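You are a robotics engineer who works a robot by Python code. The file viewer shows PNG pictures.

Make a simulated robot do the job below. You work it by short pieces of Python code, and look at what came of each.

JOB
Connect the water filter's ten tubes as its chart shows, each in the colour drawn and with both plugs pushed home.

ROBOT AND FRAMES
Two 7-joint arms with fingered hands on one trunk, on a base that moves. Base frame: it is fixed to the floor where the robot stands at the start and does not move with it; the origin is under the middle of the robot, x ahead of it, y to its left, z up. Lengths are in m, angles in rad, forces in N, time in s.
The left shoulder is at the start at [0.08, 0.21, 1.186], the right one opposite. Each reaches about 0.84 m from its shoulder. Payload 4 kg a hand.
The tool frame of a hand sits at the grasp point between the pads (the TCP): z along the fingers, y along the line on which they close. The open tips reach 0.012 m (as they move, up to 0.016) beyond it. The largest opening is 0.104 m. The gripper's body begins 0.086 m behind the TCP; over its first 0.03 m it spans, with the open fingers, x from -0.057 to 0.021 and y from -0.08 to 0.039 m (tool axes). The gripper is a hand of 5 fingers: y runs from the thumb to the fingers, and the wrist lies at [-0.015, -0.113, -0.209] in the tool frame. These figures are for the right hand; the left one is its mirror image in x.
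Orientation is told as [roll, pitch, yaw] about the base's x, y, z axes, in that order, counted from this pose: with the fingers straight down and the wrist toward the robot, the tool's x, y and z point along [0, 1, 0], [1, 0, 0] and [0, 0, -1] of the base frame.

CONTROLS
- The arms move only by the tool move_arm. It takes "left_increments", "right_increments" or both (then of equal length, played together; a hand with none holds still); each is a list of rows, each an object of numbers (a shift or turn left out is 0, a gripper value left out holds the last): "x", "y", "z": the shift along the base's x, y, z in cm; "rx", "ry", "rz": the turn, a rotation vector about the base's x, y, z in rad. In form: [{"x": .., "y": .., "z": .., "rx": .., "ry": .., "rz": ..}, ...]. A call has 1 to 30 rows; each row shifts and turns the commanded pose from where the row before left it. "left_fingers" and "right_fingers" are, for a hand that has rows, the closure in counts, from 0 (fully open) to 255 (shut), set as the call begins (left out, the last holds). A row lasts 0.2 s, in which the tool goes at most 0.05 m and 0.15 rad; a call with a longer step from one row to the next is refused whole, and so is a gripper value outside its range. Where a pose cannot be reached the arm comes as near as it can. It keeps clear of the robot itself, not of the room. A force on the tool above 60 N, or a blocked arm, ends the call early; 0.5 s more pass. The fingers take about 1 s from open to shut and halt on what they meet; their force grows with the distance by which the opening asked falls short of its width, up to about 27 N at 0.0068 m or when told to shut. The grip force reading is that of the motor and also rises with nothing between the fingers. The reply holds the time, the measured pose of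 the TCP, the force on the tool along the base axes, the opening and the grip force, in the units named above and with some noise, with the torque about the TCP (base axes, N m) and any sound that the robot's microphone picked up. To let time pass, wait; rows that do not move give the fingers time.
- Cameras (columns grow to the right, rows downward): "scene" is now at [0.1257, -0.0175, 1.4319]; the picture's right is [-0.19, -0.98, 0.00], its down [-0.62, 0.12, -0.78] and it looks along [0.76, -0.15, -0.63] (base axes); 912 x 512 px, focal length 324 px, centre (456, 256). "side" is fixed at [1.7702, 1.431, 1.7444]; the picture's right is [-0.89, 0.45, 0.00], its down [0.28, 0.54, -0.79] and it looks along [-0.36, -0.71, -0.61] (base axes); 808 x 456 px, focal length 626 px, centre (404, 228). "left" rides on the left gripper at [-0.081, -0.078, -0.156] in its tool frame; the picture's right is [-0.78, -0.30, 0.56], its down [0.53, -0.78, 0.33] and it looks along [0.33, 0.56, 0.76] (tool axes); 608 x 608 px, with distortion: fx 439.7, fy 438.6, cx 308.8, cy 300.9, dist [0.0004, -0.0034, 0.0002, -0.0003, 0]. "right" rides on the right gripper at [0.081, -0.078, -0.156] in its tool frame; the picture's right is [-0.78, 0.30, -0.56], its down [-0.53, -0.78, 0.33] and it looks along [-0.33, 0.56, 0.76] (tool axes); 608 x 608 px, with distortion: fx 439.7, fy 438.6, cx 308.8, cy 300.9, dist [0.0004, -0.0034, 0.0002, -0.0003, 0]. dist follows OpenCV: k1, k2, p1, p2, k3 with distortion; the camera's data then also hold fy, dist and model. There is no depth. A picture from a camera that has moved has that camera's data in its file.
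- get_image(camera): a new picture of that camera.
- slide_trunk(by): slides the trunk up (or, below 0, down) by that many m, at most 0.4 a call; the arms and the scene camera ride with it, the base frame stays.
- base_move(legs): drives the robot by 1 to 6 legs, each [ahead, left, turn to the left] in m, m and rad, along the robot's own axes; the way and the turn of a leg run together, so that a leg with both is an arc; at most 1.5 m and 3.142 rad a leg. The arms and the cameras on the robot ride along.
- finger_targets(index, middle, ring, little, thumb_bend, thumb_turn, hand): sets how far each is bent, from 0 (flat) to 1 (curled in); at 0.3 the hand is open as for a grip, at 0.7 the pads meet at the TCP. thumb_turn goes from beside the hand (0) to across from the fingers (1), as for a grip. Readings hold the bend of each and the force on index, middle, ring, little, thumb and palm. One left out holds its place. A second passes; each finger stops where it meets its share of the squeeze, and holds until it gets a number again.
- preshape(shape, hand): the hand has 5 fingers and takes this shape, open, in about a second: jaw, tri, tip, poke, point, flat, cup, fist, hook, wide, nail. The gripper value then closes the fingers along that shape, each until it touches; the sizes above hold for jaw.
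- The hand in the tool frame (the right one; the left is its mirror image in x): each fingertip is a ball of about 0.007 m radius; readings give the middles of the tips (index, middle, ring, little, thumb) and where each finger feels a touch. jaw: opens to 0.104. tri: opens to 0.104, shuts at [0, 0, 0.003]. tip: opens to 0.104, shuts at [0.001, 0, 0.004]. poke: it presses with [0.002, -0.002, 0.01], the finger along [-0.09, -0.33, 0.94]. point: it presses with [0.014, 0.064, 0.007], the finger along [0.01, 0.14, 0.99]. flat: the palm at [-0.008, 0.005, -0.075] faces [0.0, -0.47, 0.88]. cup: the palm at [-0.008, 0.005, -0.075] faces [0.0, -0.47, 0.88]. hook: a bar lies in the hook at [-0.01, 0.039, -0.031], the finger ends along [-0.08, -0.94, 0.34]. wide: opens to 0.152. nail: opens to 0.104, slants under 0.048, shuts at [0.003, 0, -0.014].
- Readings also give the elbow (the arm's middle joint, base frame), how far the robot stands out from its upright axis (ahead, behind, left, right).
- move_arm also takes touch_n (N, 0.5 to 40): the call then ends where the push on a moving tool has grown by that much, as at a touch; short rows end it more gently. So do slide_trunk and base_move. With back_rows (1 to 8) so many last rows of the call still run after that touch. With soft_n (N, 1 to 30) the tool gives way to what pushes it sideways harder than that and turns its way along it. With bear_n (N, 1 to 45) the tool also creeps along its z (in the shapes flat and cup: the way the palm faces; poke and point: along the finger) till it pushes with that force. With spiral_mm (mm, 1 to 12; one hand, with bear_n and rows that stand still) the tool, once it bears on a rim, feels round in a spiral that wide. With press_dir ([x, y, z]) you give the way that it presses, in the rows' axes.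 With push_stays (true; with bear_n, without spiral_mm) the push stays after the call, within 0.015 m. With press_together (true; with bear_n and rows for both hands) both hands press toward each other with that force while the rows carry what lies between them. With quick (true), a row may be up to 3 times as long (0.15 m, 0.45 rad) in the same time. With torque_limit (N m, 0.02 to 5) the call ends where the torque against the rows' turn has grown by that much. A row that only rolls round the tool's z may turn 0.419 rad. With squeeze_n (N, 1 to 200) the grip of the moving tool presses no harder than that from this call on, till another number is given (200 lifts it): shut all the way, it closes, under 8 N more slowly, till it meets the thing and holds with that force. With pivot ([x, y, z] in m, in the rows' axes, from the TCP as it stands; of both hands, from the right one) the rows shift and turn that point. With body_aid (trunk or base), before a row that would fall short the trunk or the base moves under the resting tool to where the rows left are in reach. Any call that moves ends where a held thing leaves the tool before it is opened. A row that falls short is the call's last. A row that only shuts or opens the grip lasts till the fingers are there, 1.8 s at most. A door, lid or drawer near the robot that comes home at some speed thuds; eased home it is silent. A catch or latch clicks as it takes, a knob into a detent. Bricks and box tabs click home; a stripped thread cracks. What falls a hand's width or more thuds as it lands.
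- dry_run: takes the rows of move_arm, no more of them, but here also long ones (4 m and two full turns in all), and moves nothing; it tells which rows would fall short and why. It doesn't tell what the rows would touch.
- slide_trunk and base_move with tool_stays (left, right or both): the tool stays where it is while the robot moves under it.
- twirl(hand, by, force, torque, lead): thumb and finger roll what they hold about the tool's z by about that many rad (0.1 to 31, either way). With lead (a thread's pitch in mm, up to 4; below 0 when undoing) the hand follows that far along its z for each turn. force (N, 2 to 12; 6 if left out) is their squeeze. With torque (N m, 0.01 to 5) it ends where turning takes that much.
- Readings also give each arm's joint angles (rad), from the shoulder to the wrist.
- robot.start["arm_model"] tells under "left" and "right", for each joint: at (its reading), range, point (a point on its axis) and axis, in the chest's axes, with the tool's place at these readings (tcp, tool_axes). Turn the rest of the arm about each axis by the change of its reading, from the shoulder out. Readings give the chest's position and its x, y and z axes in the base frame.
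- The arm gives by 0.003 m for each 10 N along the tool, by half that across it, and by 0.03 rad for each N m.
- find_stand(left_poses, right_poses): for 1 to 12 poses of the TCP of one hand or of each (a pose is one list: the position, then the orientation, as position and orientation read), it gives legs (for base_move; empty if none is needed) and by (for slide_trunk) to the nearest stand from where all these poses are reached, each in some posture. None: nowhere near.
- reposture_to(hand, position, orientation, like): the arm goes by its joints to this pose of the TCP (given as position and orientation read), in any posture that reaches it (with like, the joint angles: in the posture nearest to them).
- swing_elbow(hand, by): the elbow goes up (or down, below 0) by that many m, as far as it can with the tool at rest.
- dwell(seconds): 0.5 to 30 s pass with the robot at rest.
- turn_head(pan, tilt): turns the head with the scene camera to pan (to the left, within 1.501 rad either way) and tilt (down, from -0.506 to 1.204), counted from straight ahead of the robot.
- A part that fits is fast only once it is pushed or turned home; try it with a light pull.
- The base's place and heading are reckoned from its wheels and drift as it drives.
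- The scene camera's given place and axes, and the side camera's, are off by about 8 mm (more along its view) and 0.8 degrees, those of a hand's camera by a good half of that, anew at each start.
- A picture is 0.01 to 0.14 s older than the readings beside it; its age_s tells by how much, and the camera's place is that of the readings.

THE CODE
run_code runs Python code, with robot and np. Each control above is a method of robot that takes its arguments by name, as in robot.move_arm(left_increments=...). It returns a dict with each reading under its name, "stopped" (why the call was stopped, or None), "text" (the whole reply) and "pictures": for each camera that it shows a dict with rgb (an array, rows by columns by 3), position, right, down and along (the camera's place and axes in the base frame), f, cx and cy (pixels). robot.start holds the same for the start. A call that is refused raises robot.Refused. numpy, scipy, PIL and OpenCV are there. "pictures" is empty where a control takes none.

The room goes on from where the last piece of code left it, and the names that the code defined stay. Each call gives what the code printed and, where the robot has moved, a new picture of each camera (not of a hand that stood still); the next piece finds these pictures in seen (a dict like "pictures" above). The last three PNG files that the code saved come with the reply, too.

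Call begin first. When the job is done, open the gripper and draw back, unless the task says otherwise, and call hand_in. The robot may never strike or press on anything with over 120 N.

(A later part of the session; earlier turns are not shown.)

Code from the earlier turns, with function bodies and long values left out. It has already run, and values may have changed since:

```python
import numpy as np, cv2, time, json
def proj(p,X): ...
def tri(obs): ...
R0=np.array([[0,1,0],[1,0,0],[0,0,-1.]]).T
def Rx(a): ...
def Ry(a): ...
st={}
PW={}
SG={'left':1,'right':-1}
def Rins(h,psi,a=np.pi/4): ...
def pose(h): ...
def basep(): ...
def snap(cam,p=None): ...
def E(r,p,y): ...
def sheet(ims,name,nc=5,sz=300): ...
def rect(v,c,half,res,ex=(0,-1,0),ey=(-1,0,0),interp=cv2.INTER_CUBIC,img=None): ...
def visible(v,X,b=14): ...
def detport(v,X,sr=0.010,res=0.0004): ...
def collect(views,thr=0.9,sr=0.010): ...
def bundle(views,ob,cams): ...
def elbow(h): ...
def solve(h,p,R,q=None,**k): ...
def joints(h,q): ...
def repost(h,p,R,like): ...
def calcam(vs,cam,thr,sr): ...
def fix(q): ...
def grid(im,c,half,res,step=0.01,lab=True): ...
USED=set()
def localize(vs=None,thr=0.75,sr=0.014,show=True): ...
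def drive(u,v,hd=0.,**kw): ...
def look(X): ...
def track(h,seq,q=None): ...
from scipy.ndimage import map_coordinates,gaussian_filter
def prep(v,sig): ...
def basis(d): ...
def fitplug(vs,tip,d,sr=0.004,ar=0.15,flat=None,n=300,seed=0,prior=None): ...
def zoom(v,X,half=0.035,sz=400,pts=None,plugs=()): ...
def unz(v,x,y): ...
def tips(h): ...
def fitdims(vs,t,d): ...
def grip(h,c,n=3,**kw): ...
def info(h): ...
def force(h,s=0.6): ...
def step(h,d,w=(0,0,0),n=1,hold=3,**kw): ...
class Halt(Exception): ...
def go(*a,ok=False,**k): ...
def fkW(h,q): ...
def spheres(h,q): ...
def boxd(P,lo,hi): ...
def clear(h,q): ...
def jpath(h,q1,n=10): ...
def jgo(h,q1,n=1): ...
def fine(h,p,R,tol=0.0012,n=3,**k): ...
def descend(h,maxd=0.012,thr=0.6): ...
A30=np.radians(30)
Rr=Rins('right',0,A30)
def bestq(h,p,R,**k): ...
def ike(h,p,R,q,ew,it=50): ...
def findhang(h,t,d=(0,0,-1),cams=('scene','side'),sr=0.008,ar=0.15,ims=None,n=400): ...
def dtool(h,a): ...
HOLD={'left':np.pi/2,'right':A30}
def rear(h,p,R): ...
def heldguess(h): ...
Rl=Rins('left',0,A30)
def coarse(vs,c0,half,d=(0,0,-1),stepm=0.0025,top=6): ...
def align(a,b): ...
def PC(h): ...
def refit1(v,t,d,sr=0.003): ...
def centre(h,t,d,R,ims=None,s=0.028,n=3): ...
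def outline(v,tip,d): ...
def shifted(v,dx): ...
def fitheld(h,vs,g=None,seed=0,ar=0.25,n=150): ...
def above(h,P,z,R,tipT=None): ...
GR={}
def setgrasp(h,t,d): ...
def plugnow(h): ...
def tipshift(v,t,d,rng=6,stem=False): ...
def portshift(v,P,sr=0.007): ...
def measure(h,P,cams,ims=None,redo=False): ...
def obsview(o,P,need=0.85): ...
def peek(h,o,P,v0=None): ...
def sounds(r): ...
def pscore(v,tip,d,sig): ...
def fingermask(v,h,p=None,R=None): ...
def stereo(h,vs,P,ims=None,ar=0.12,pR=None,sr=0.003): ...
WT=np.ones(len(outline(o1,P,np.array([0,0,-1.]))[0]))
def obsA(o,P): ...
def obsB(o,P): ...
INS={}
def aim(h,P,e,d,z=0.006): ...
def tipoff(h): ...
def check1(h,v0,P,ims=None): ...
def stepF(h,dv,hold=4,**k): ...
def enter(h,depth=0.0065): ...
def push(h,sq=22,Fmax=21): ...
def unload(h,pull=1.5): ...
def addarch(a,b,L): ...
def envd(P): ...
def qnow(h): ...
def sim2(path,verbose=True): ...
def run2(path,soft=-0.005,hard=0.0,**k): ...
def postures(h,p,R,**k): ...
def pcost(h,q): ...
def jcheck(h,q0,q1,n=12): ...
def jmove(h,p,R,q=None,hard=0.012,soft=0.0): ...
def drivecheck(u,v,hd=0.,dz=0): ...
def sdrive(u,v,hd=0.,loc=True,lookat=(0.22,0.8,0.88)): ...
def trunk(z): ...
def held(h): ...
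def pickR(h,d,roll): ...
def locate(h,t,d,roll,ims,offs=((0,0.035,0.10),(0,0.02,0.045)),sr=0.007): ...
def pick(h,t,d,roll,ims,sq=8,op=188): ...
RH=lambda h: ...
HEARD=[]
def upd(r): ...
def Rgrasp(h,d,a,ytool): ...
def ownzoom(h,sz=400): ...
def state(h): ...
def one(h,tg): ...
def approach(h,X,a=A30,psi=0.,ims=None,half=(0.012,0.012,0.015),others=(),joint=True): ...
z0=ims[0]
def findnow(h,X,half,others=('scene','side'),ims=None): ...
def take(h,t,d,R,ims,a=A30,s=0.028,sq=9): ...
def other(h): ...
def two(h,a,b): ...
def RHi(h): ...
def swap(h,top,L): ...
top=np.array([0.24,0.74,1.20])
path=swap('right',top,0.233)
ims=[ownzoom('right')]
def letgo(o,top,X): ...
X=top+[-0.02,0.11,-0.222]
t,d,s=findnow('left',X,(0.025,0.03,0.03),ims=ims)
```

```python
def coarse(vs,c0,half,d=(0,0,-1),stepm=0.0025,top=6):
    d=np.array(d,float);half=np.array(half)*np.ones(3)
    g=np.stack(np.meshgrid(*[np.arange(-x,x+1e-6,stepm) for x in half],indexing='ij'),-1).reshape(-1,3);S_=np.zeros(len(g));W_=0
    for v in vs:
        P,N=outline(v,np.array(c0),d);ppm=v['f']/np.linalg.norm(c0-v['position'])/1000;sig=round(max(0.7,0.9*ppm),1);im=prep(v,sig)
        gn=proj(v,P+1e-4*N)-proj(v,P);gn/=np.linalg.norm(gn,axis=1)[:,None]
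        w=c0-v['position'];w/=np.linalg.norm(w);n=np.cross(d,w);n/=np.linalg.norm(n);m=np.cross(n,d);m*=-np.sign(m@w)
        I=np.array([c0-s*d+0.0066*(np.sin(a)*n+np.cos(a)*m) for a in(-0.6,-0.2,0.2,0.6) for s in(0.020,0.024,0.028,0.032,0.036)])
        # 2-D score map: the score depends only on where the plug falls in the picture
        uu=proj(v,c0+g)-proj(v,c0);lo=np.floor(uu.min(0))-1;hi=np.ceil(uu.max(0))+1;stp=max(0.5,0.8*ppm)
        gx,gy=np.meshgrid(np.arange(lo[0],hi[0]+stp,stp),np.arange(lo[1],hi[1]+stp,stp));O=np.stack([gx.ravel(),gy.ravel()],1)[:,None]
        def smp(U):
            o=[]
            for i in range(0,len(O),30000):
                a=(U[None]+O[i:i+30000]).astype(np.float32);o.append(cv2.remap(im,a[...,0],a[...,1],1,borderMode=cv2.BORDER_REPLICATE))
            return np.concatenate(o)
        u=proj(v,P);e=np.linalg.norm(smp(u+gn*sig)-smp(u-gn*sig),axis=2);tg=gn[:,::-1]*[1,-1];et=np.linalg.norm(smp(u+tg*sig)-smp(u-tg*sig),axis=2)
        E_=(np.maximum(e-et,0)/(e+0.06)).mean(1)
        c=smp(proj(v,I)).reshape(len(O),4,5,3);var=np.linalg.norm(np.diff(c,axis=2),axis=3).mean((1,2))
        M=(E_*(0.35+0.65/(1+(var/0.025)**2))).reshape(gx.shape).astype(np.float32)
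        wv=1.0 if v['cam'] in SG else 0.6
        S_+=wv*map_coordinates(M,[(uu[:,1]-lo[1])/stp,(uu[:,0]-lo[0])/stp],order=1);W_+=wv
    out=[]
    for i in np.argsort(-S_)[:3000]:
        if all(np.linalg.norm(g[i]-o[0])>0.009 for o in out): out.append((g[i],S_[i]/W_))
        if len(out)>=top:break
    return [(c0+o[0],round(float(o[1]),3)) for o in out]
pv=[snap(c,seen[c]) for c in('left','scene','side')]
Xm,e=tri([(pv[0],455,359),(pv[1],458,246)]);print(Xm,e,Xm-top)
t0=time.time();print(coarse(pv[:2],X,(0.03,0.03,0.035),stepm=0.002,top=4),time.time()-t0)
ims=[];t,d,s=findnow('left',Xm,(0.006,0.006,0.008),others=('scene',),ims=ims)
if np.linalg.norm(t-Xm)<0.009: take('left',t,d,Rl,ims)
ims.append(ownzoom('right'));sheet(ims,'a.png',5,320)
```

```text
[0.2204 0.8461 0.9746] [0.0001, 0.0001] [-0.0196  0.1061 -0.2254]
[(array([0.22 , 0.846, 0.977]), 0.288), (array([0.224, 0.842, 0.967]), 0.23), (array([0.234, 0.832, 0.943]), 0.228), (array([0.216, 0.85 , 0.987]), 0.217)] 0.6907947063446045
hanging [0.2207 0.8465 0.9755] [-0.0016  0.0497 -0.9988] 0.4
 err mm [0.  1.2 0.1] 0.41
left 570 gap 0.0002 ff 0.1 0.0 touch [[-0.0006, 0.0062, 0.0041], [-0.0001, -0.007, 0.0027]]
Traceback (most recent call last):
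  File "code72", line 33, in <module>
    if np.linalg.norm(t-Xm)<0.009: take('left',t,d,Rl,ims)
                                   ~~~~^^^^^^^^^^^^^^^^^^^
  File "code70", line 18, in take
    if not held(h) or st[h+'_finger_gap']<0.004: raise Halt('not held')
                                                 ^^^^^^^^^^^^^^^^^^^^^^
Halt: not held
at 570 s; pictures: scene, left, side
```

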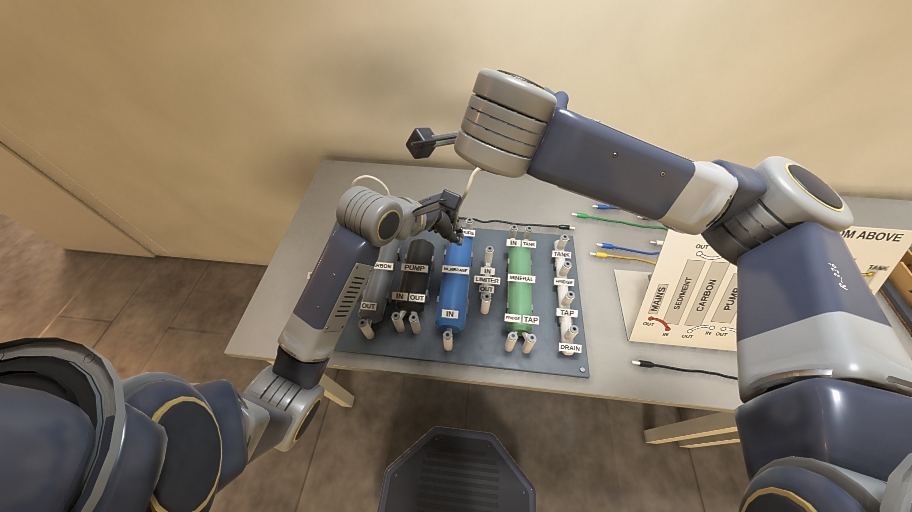

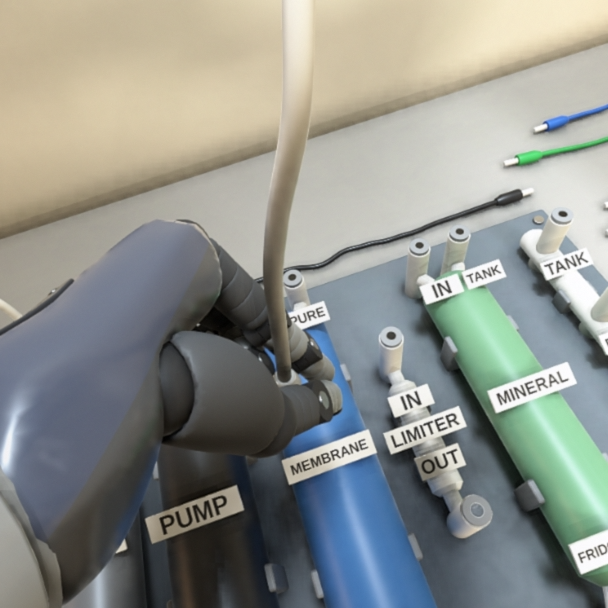

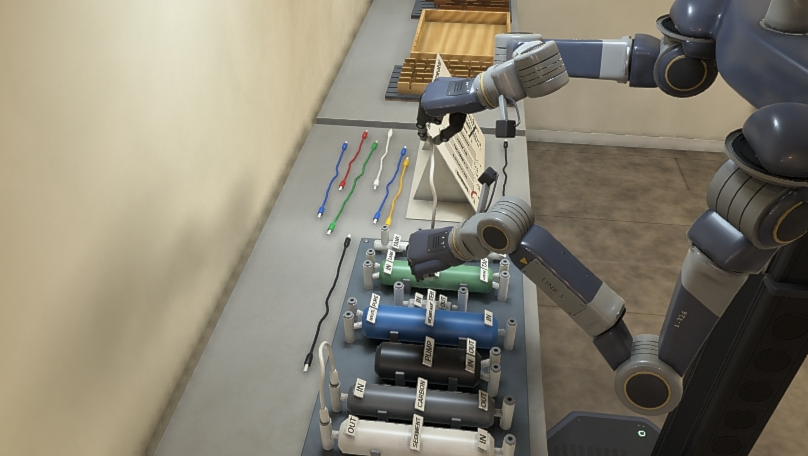

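```python
grip('left',165,n=3);step('left',(0,0.05,0),n=3,hold=1)
ims.append(ownzoom('right'));sheet(ims,'a.png',4,400);state('right')
```

```text
right 573 gap 0.006 ff 8.1 8.1 touch [[0.0007, 0.0038, 0.0039], [-0.0001, -0.0088, 0.0028]]
at 573 s; pictures: scene, left, side, a.png
```

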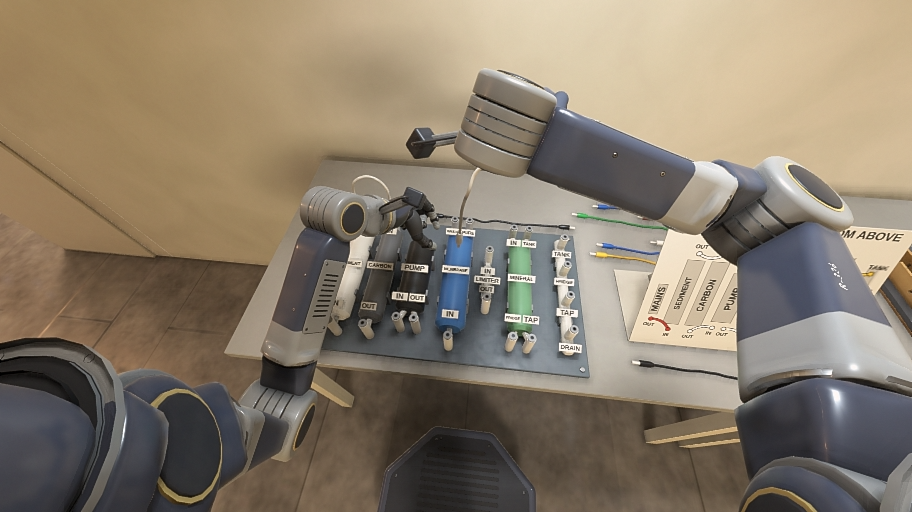

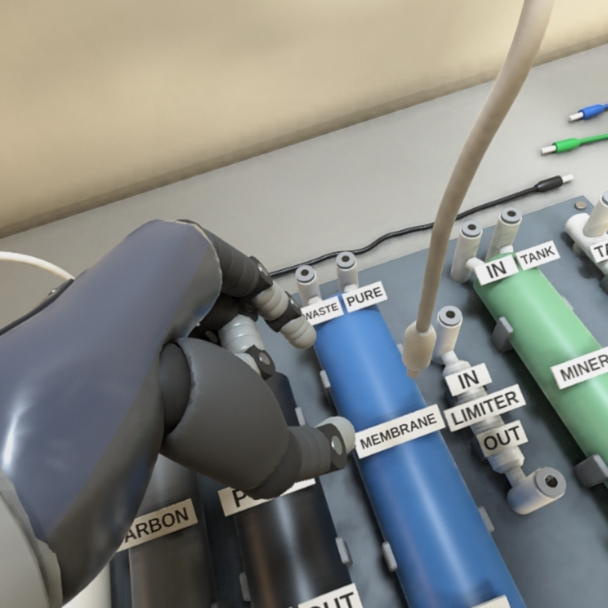

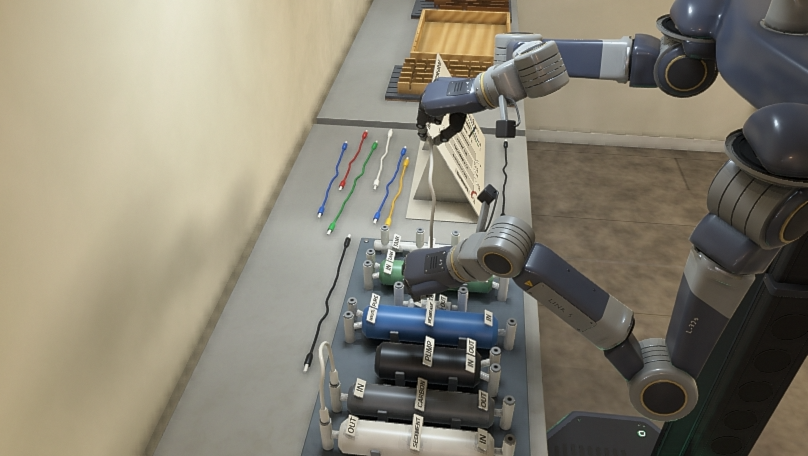

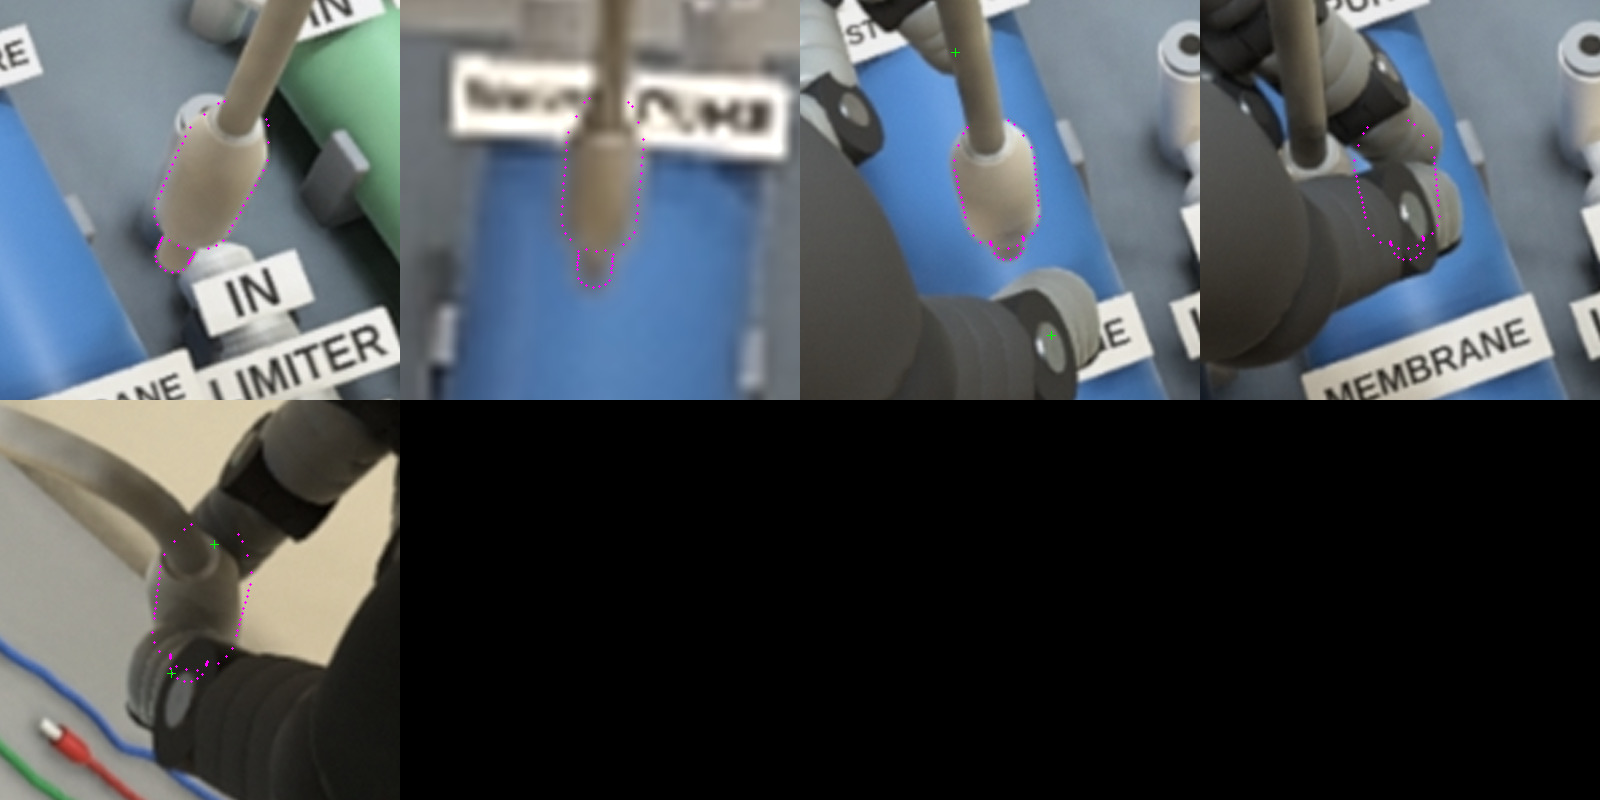

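```python
def upd(r):
    if 'time_s' in r:
        for h in SG: st.pop(h+'_touch',None)
    for k,v in r.items():
        if k!='pictures': st[k]=v
    for l in r['text'].split('\n'):
        if l.startswith('heard'):
            HEARD.append((r.get('time_s'),l))
            if 'snap' not in l: print('!!',r.get('time_s'),l)
    return r
def take(h,t,d,R,ims,a=A30,s=0.028,sq=9):
    Rg=align(R@dtool(h,a),d)@R
    fine(h,t-s*d-Rg@PC(h),Rg,ds=0.012,tol=0.0015,n=2);grip(h,192,n=2)
    for i in range(4):
        v=snap(h);t,d,sc_=refit1(v,t,d);p,Rc=pose(h);e=t-s*d-p-Rc@PC(h);lat=e@np.cross(d,Rc[:,1]);print(' err mm',(e*1000).round(1),'lat',round(lat*1000,1),round(sc_,2))
        if abs(lat)<0.0008 and abs(e@Rc[:,1])<0.0025 or i==3: break
        step(h,e*0.8,hold=2)
    ims.append(zoom(v,t-0.022*d,plugs=[(t,d)],pts=tips(h)[[0,4]]))
    p,R=pose(h);grip(h,255,n=5,squeeze_n=4);state(h)
    if st[h+'_finger_gap']>0.004: grip(h,255,n=3,squeeze_n=sq);state(h)
    ims.append(zoom(snap(h),t-0.022*d,plugs=[(t,d)]))
    if not held(h) or st[h+'_finger_gap']<0.003: raise Halt('not held')
    HOLD[h]=a;GR[h]=(PC(h)+s*(R.T@d),R.T@d)
ims=[];t,d,s=findnow('left',Xm,(0.008,0.008,0.01),others=('scene',),ims=ims)
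try: take('left',t,d,Rl,ims)
finally: sheet(ims,'a.png',4,400)
```

```text
hanging [0.222  0.8465 0.9754] [ 0.0002  0.0386 -0.9993] 0.39
 err mm [-0.  -0.5  0.3] lat 0.5 0.35
left 578 gap 0.005 ff 4.6 5.0 touch [[0.0007, 0.0071, 0.0038], [0.0007, -0.006, 0.0028]]
left 579 gap 0.0055 ff 4.6 4.8 touch [[0.0007, 0.0069, 0.0038], [0.0002, -0.0058, 0.0034]]
at 580 s; pictures: scene, left, side, a.png
```

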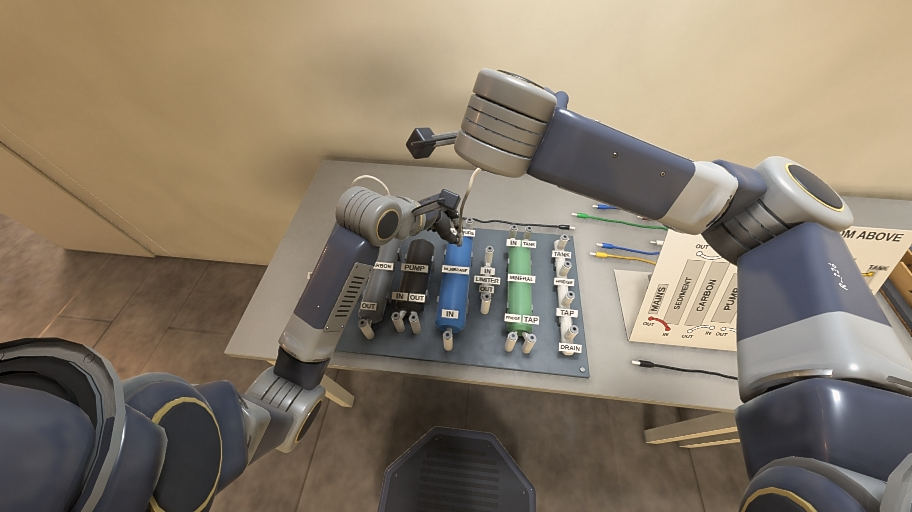

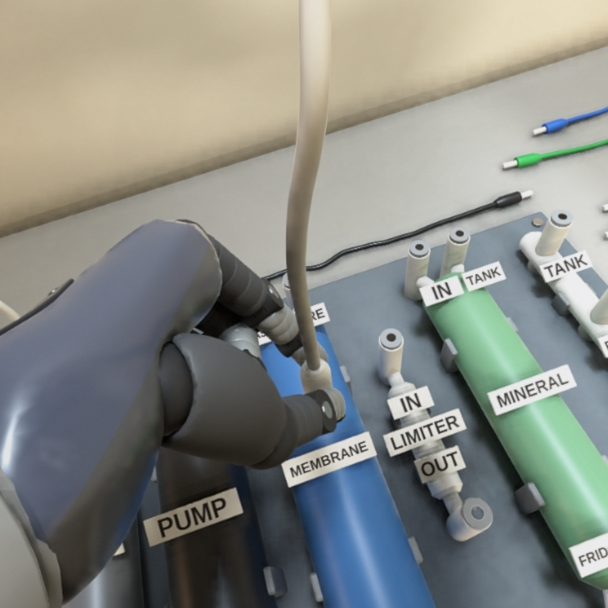

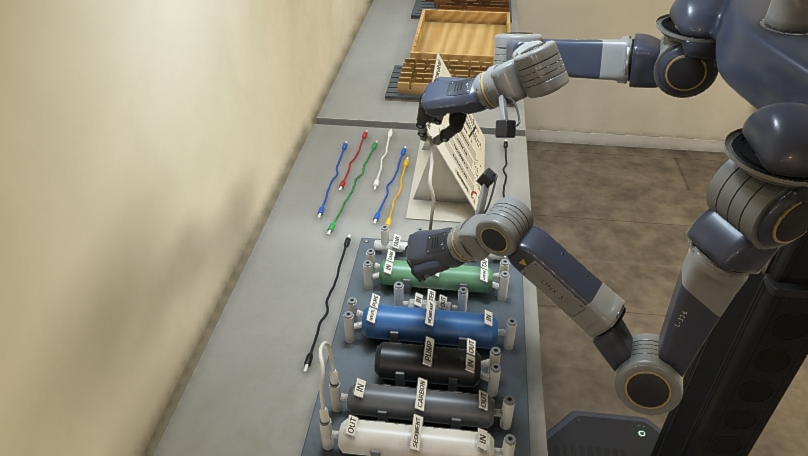

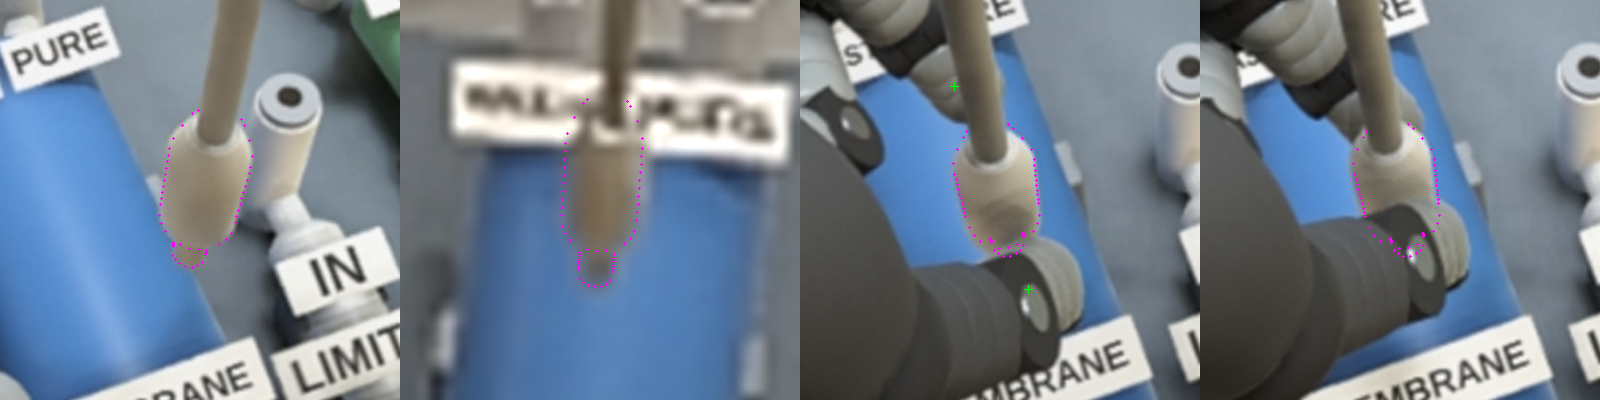

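```python
grip('left',255,n=4,squeeze_n=10);state('left')
def carry(L,z=1.08,sep=0.15):
    pl,pr=pose('left')[0],pose('right')[0];c=(pl+pr)/2;c[2]=z
    hi='left' if pl[2]>pr[2] else 'right';lo=other(hi);dz=abs(pl[2]-pr[2])
    run2([two(hi,(c+[0,SG[hi]*0.08,dz*0.2],Rx(-SG[hi]*0.2)@R0),(c+[0,SG[lo]*0.08,-dz*0.2],Rins(lo,0,A30))),((c+[0,sep/2,0],Rl),(c-[0,sep/2,0],Rr))],ds=0.025)
carry(0.233);state('left');state('right');print(qnow('left'),qnow('right'))
sdrive(-0.44,1.0,lookat=(0.15,0.85,0.88));print(pose('left')[0],pose('right')[0])
def measure(h,port,psi=0.,ims=None,A=None,B=None,z=0.018,pre=(),**k):
    o=other(h);P=PW[port];R=align(Rins(h,psi,HOLD[h])@GR[h][1],(0,0,-1))@Rins(h,psi,HOLD[h])
    A=A or obsA(o,P);B=B or obsB(o,P)
    run2(list(pre)+[two(h,above(h,P,0.05,R,GR[h][0]),A),two(h,above(h,P,z,R,GR[h][0]),None)],ds=0.025,hold=2,**k);oa=obsview(o,P)
    run2([one(o,B)],hold=3,**k);ob=obsview(o,P)
    e,d=stereo(h,[oa,ob],P,ims,ar=0.25,sr=0.004);return P,e,d,oa,ob
ims=[];P,e,d,oa,ob=measure('left','car_out',ims=ims);sheet(ims,'a.png',4,400);state('left');state('right')
```

```text
left 580 gap 0.0041 ff 4.8 5.2 touch [[0.0011, 0.0072, 0.0042], [0.0, -0.0076, 0.004]]
left 584 gap 0.0038 ff 4.8 5.1 touch [[0.0012, 0.007, 0.0043], [-0.0003, -0.0067, 0.0031]]
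right 584 gap 0.0059 ff 8.9 8.9 touch [[0.001, 0.0025, 0.0045], [-0.0002, -0.0086, 0.0032]]
[ 0.452  0.586 -0.672  1.887  0.565 -1.503  0.679] [ 0.752  0.773 -1.047  1.88   0.757 -1.351  0.834]
loc 9 [ 0.0006 -0.0031  0.003 ] med px 0.1 out 0
base [-0.4344  1.005  -0.0022] chest z 1.301
[0.0778 1.0737 1.0811] [0.0789 0.9254 1.0795]
off left 0.0046 0.006 [0.0771 1.0382 0.9649]
off left 0.0044 0.007 [0.0712 1.0334 0.929 ]
stereo tip-port [-2.3 -0.1 15.6] kin [-2.5 -1.  16.9] d [-0.069 -0.009 -0.998] 0.36
left 593 gap 0.0079 ff 5.4 5.3 touch [[0.001, 0.0075, 0.0027], [0.0011, -0.0065, 0.003]]
right 593 gap 0.0057 ff 7.9 7.9 touch [[0.0007, 0.0037, 0.0046], [-0.001, -0.0078, 0.0029]]
at 593 s; pictures: scene, right, left, side, a.png
```

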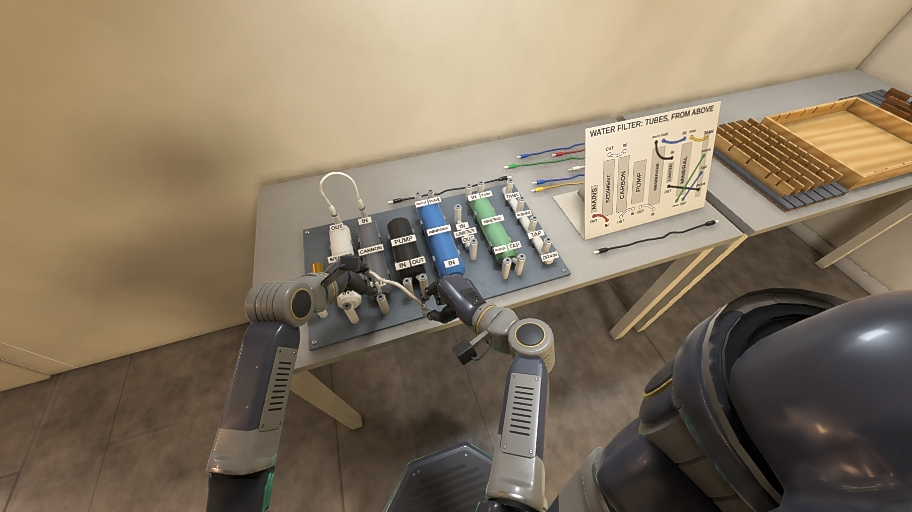

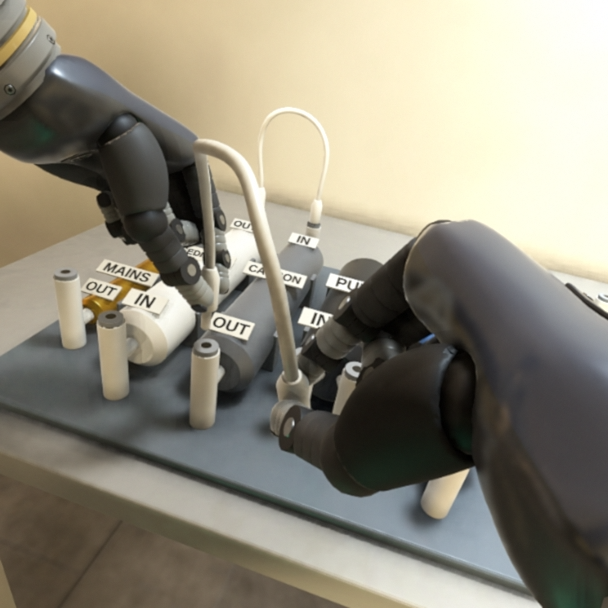

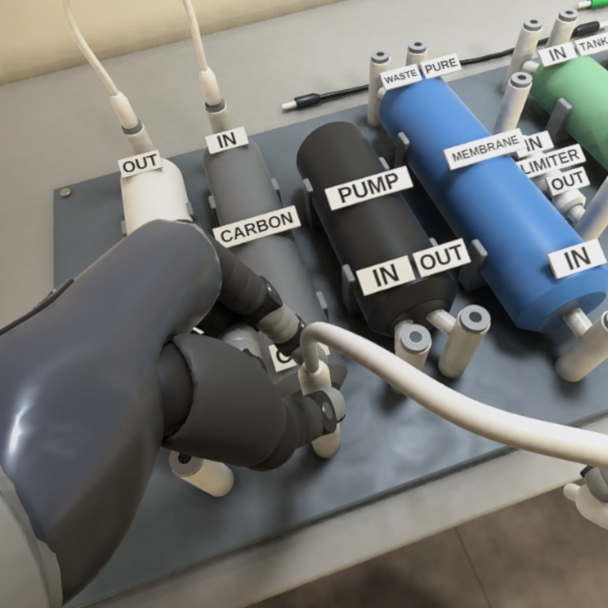

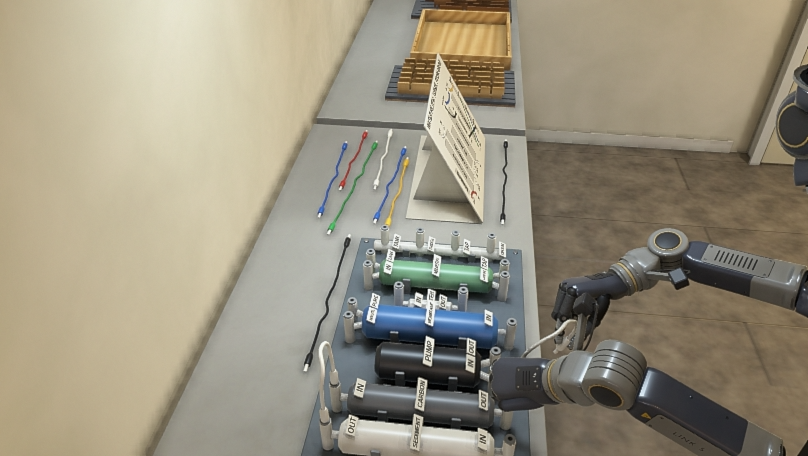

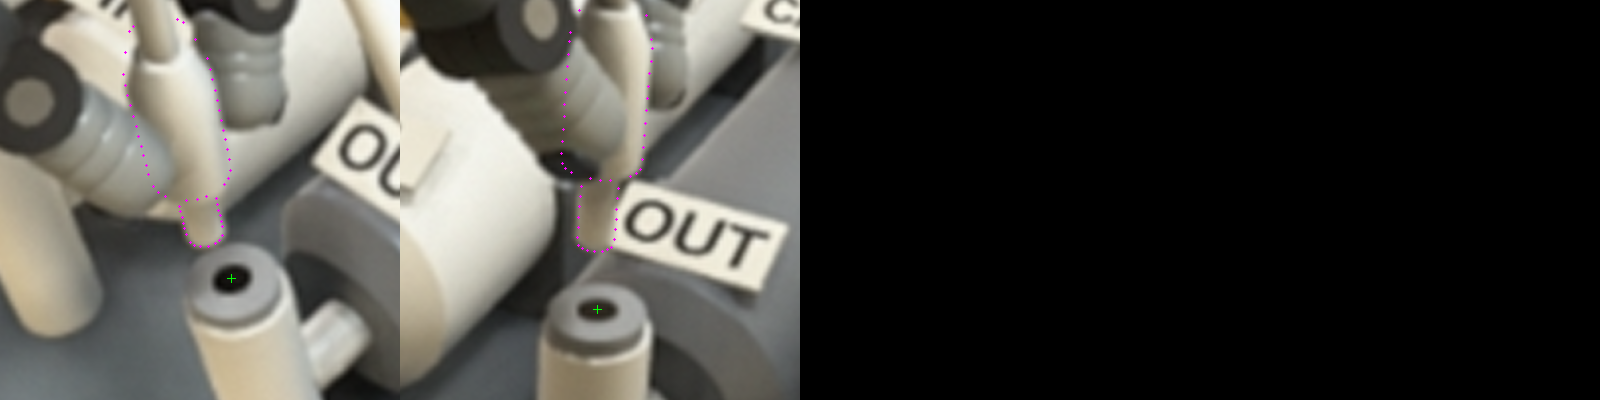

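```python
def regrip(h,up):
    F,_=stepF(h,(0,0,0.0015),hold=2);grip(h,195,n=3)
    p,R=pose(h);o=tipoff(h);fine(h,p+[-0.5*o[0],-0.5*o[1],up],R,ds=0.004,n=2);grip(h,255,n=5,squeeze_n=22);print(' regrip',st[h+'_finger forces'][0])
def seat(h,P,ob,ims):
    o=other(h);grip(h,255,n=4,squeeze_n=22)
    if st[h+'_finger forces'][0]<15: regrip(h,0.005)
    ok=push(h)
    if not ok:
        ims.append(peek(h,o,P,ob));unload(h,pull=-1.5);regrip(h,max(0.003,-0.008-tipoff(h)[2]));ok=push(h,sq=26,Fmax=24)
    ims.append(peek(h,o,P,ob));return ok
def insert(h,port,e,d,ob,ims,away=None):
    P=PW[port];aim(h,P,e,d);y=check1(h,ob,P,ims)
    if abs(y[0])>2.2: raise Halt('check disagrees')
    if not enter(h):
        ims.append(peek(h,other(h),P,ob));step(h,(0,0,0.007),n=3);raise Halt('on the rim')
    if not seat(h,P,ob,ims): raise Halt('no snap')
    unload(h);grip(h,182,n=3);HOLD[h]=None;USED.add(port)
    p,R=pose(h);out=-R[:,2]*[1,1,0];out/=np.linalg.norm(out)
    r=step(h,0.035*out+[0,0,0.03] if away is None else away,n=5,hold=1,touch_n=4)
    if r['stopped']: raise Halt(r['stopped'])
    ims.append(peek(h,other(h),P,ob))
ims=[]
try: insert('left','car_out',e,d,ob,ims)
finally: sheet(ims,'a.png',4,400)
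state('right')
```

```text
aimed [ 2.2 -0.9  6.3]
 check side/up mm [-1.  -1.4] offset [ 1.8 -0.   6.3]
 enter [(0.2, 0.0, 5.4, -0.1), (-0.1, 1.5, 4.5, 0.0), (-1.6, -1.3, 1.9, -0.1), (1.0, 1.0, -0.4, -0.1), (-0.5, 0.2, -2.8, -0.2), (-0.4, 0.2, -2.7, 0.2), (-0.2, 0.1, -4.3, 0.1), (0.6, 0.7, -4.8, 1.4), (-0.2, -1.5, -7.3, 3.4)]
 push [(-7.3, 4.6, 19.8), (-9.6, 2.9, 20.4), (-11.0, 3.3, 20.2), (-12.9, 5.4, 20.3), (-12.9, 7.3, 21.3), (-14.6, 8.3, 22.7), (-15.4, 10.4, 22.0), (-15.5, 11.4, 21.4), (-24.6, 4.6, 4.5)] [] [ 0.7 -5.9  4.6]
 unload [(-26.5, -2.8)]
 regrip 0.1
 push [(-6.8, 3.3, 0.0), (-9.3, 4.6, 0.2), (-11.6, 3.7, 0.7), (-12.0, 3.8, 1.5), (-14.5, 5.0, 3.6), (-16.1, 5.8, 5.7), (-19.9, 4.1, 4.7), (-21.3, 3.1, 3.3), (-23.5, 2.6, 2.3)] [] [ 0.3 -3.4  2.6]
Traceback (most recent call last):
  File "code76", line 24, in <module>
    try: insert('left','car_out',e,d,ob,ims)
         ~~~~~~^^^^^^^^^^^^^^^^^^^^^^^^^^^^^
  File "code76", line 17, in insert
    if not seat(h,P,ob,ims): raise Halt('no snap')
                             ^^^^^^^^^^^^^^^^^^^^^
Halt: no snap
at 638 s; pictures: scene, left, side, a.png
```

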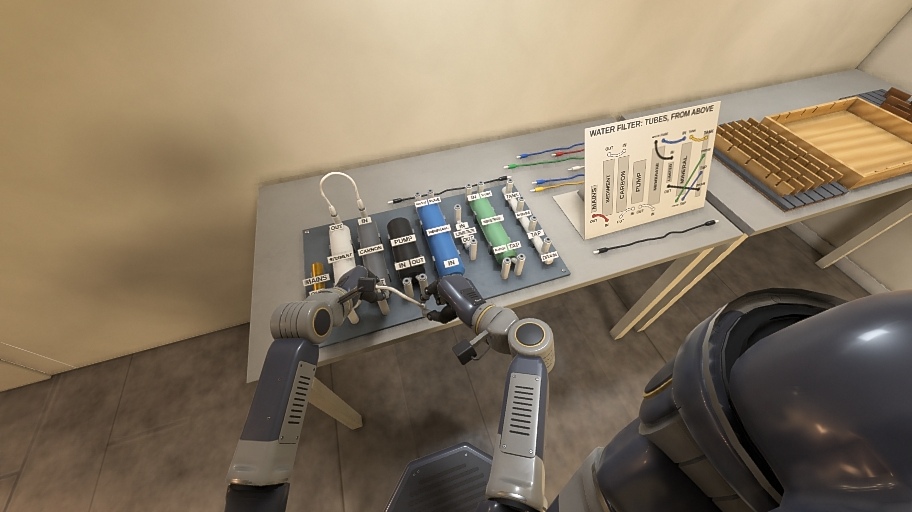

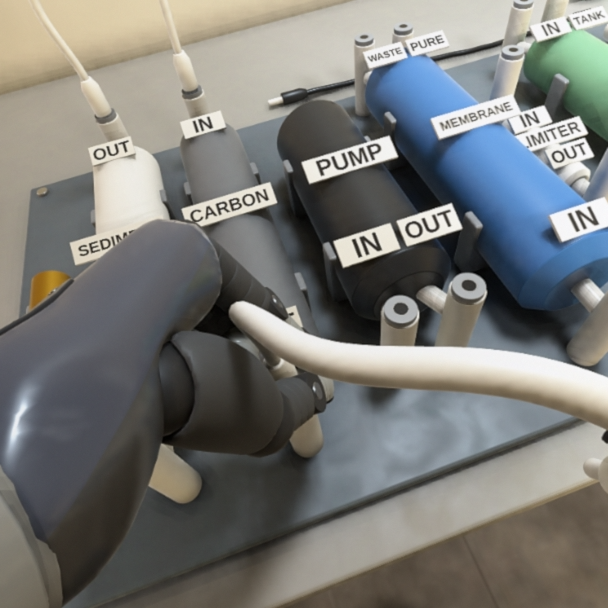

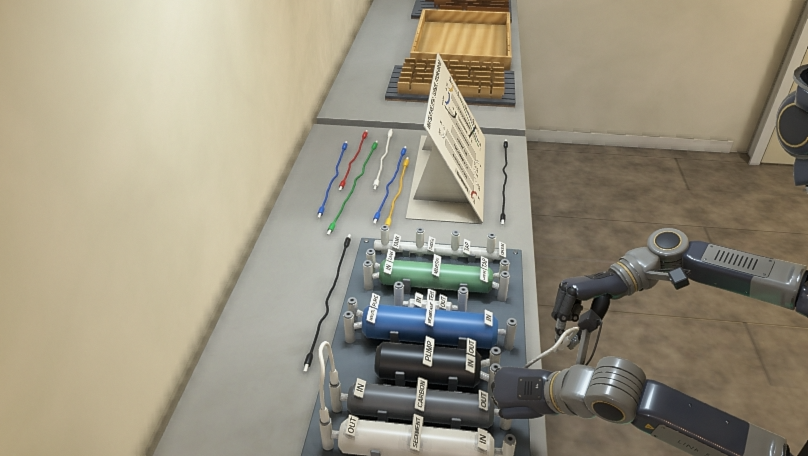

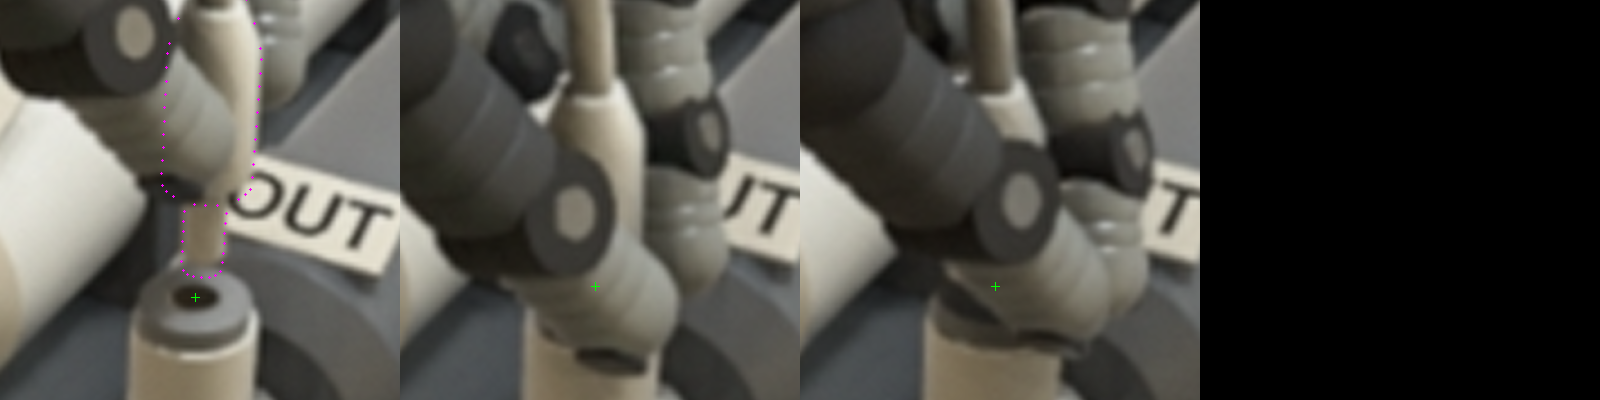

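```python
grip('left',185,n=4);print(tipoff('left')*1000,st['left_finger forces'])
def recentre(h,P,ob,ims,s=0.033,depth=0.013):
    R=pose(h)[1];d=np.array([0,0,-1.]);t=INS[h]+[0,0,-depth]
    for i in range(4):
        if i==0: fine(h,t-s*d-R@PC(h),R,ds=0.004,n=2)
        v=snap(h);v['mask']=None
        n=np.cross(d,R[:,1]);n/=np.linalg.norm(n);y=np.cross(n,d);sig=1.0
        WT0=WT.copy();WT[:12]=0;WT[32:48]=0
        b=max(((a,b) for a in np.arange(-5,5.1,0.25) for b in np.arange(-3,3.1,1.)),key=lambda z:pscore(v,t+(z[0]*n+z[1]*y)*0.001,d,sig)-0.001*(z[0]**2+z[1]**2));WT[:]=WT0
        t=t+(b[0]*n+0.5*b[1]*y)*0.001;p,Rc=pose(h);e=t-s*d-p-Rc@PC(h);print(' recentre',b,(e*1000).round(1))
        if abs(e@n)<0.0007 or i==3: break
        step(h,0.8*e*[1,1,0.5],hold=2)
    ims.append(zoom(v,t-0.03*d,plugs=[(t,d)],pts=tips(h)[[0,4]]));ims.append(peek(h,other(h),P,ob))
ims=[];recentre('left',P,ob,ims);sheet(ims,'a.png',4,400);state('right')
```

```text
[ -1.6158 -11.0846 -22.9001] [0.0, 1.2, 0.1, 0.0, 0.0, 0.0]
 recentre (np.float64(-0.5), np.float64(2.0)) [ 2.2  1.  -0.2]
 recentre (np.float64(-2.25), np.float64(1.0)) [-0.7  2.3 -1.5]
 recentre (np.float64(0.25), np.float64(0.0)) [ 1.  -0.1 -0.7]
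right 645 gap 0.0066 ff 8.2 8.3 touch [[0.0012, 0.0029, 0.0042], [-0.0003, -0.0086, 0.0024]]
at 645 s; pictures: scene, left, side, a.png
```

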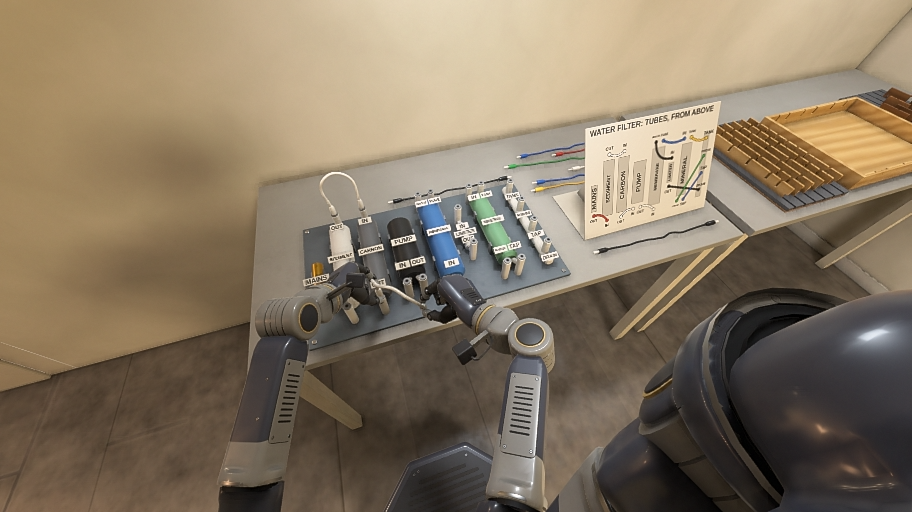

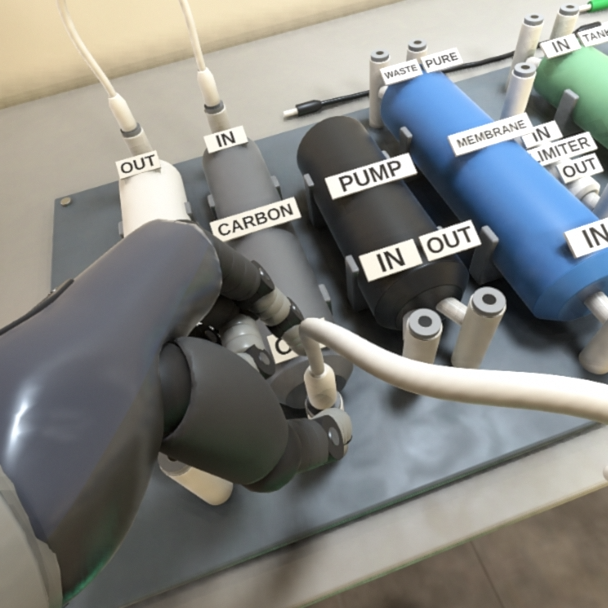

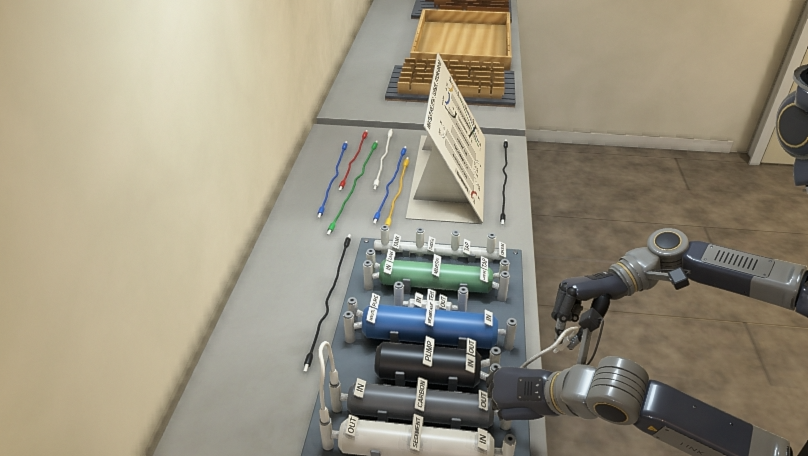

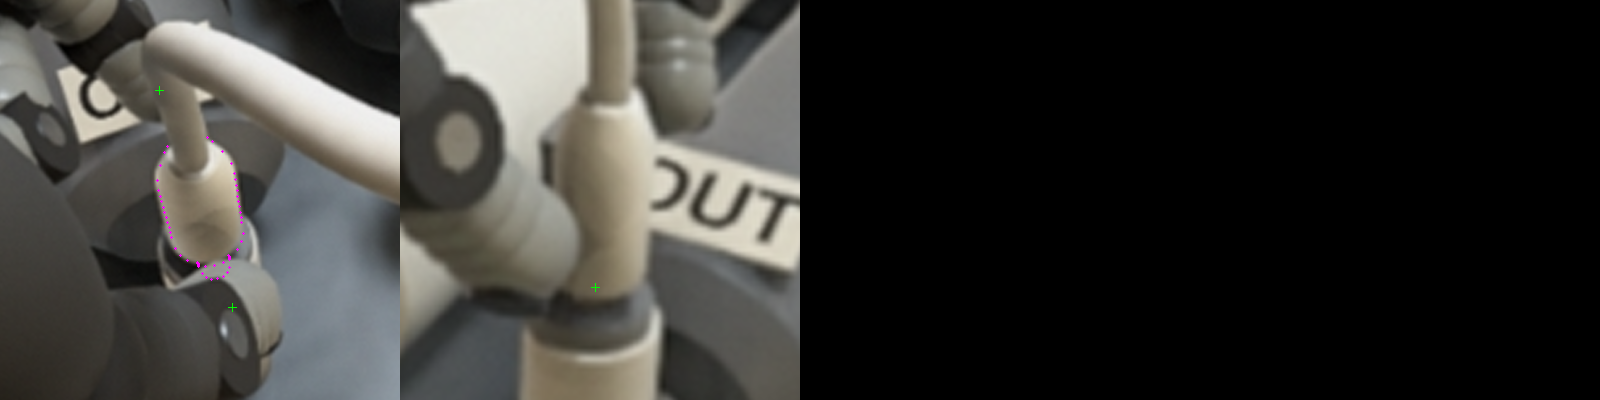

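```python
def push(h,sq=22,Fmax=21):
    grip(h,255,n=5,squeeze_n=sq);log=[];ok=False;F=np.zeros(3);f0=st[h+'_finger forces'][0];o0=tipoff(h);s_=[]
    print(' grip',f0,[x for x in st.get(h+'_touch',[]) if x])
    if f0<8: return False
    for i in range(18):
        lat=np.clip(F[:2]*0.0003,-0.0006,0.0006)*(np.abs(F[:2])>1.5)
        F,s_=stepF(h,np.r_[lat,-0.002],hold=3);o=tipoff(h);log.append(((o*1000).round(0).astype(int).tolist(),F.round(0).astype(int).tolist(),round(st[h+'_finger forces'][0])))
        if any('snap' in x for x in s_): ok=True;break
        if F[2]>Fmax or o[2]<-0.0215 or st[h+'_finger forces'][0]<0.5*f0 or np.linalg.norm((o-o0)[:2])>0.0045: break
    print(' push',log,s_);return ok
ims=[];ok=push('left');ims.append(peek('left','right',P,ob));ims.append(ownzoom('left'));sheet(ims,'a.png',4,400)
```

```text
grip 19.1 [[-0.0013, 0.0064, 0.0045], [0.0008, -0.0062, 0.0024]]
 push [([0, 3, -9], [-3, 0, 3], 19), ([0, 3, -9], [-2, 1, 6], 20), ([0, 3, -9], [-2, 0, 8], 21), ([0, 3, -9], [-1, 1, 10], 21), ([1, 2, -9], [-1, 1, 13], 21), ([1, 2, -13], [-1, 1, 10], 21)] ['heard: snap']
at 654 s; pictures: scene, left, side, a.png
```

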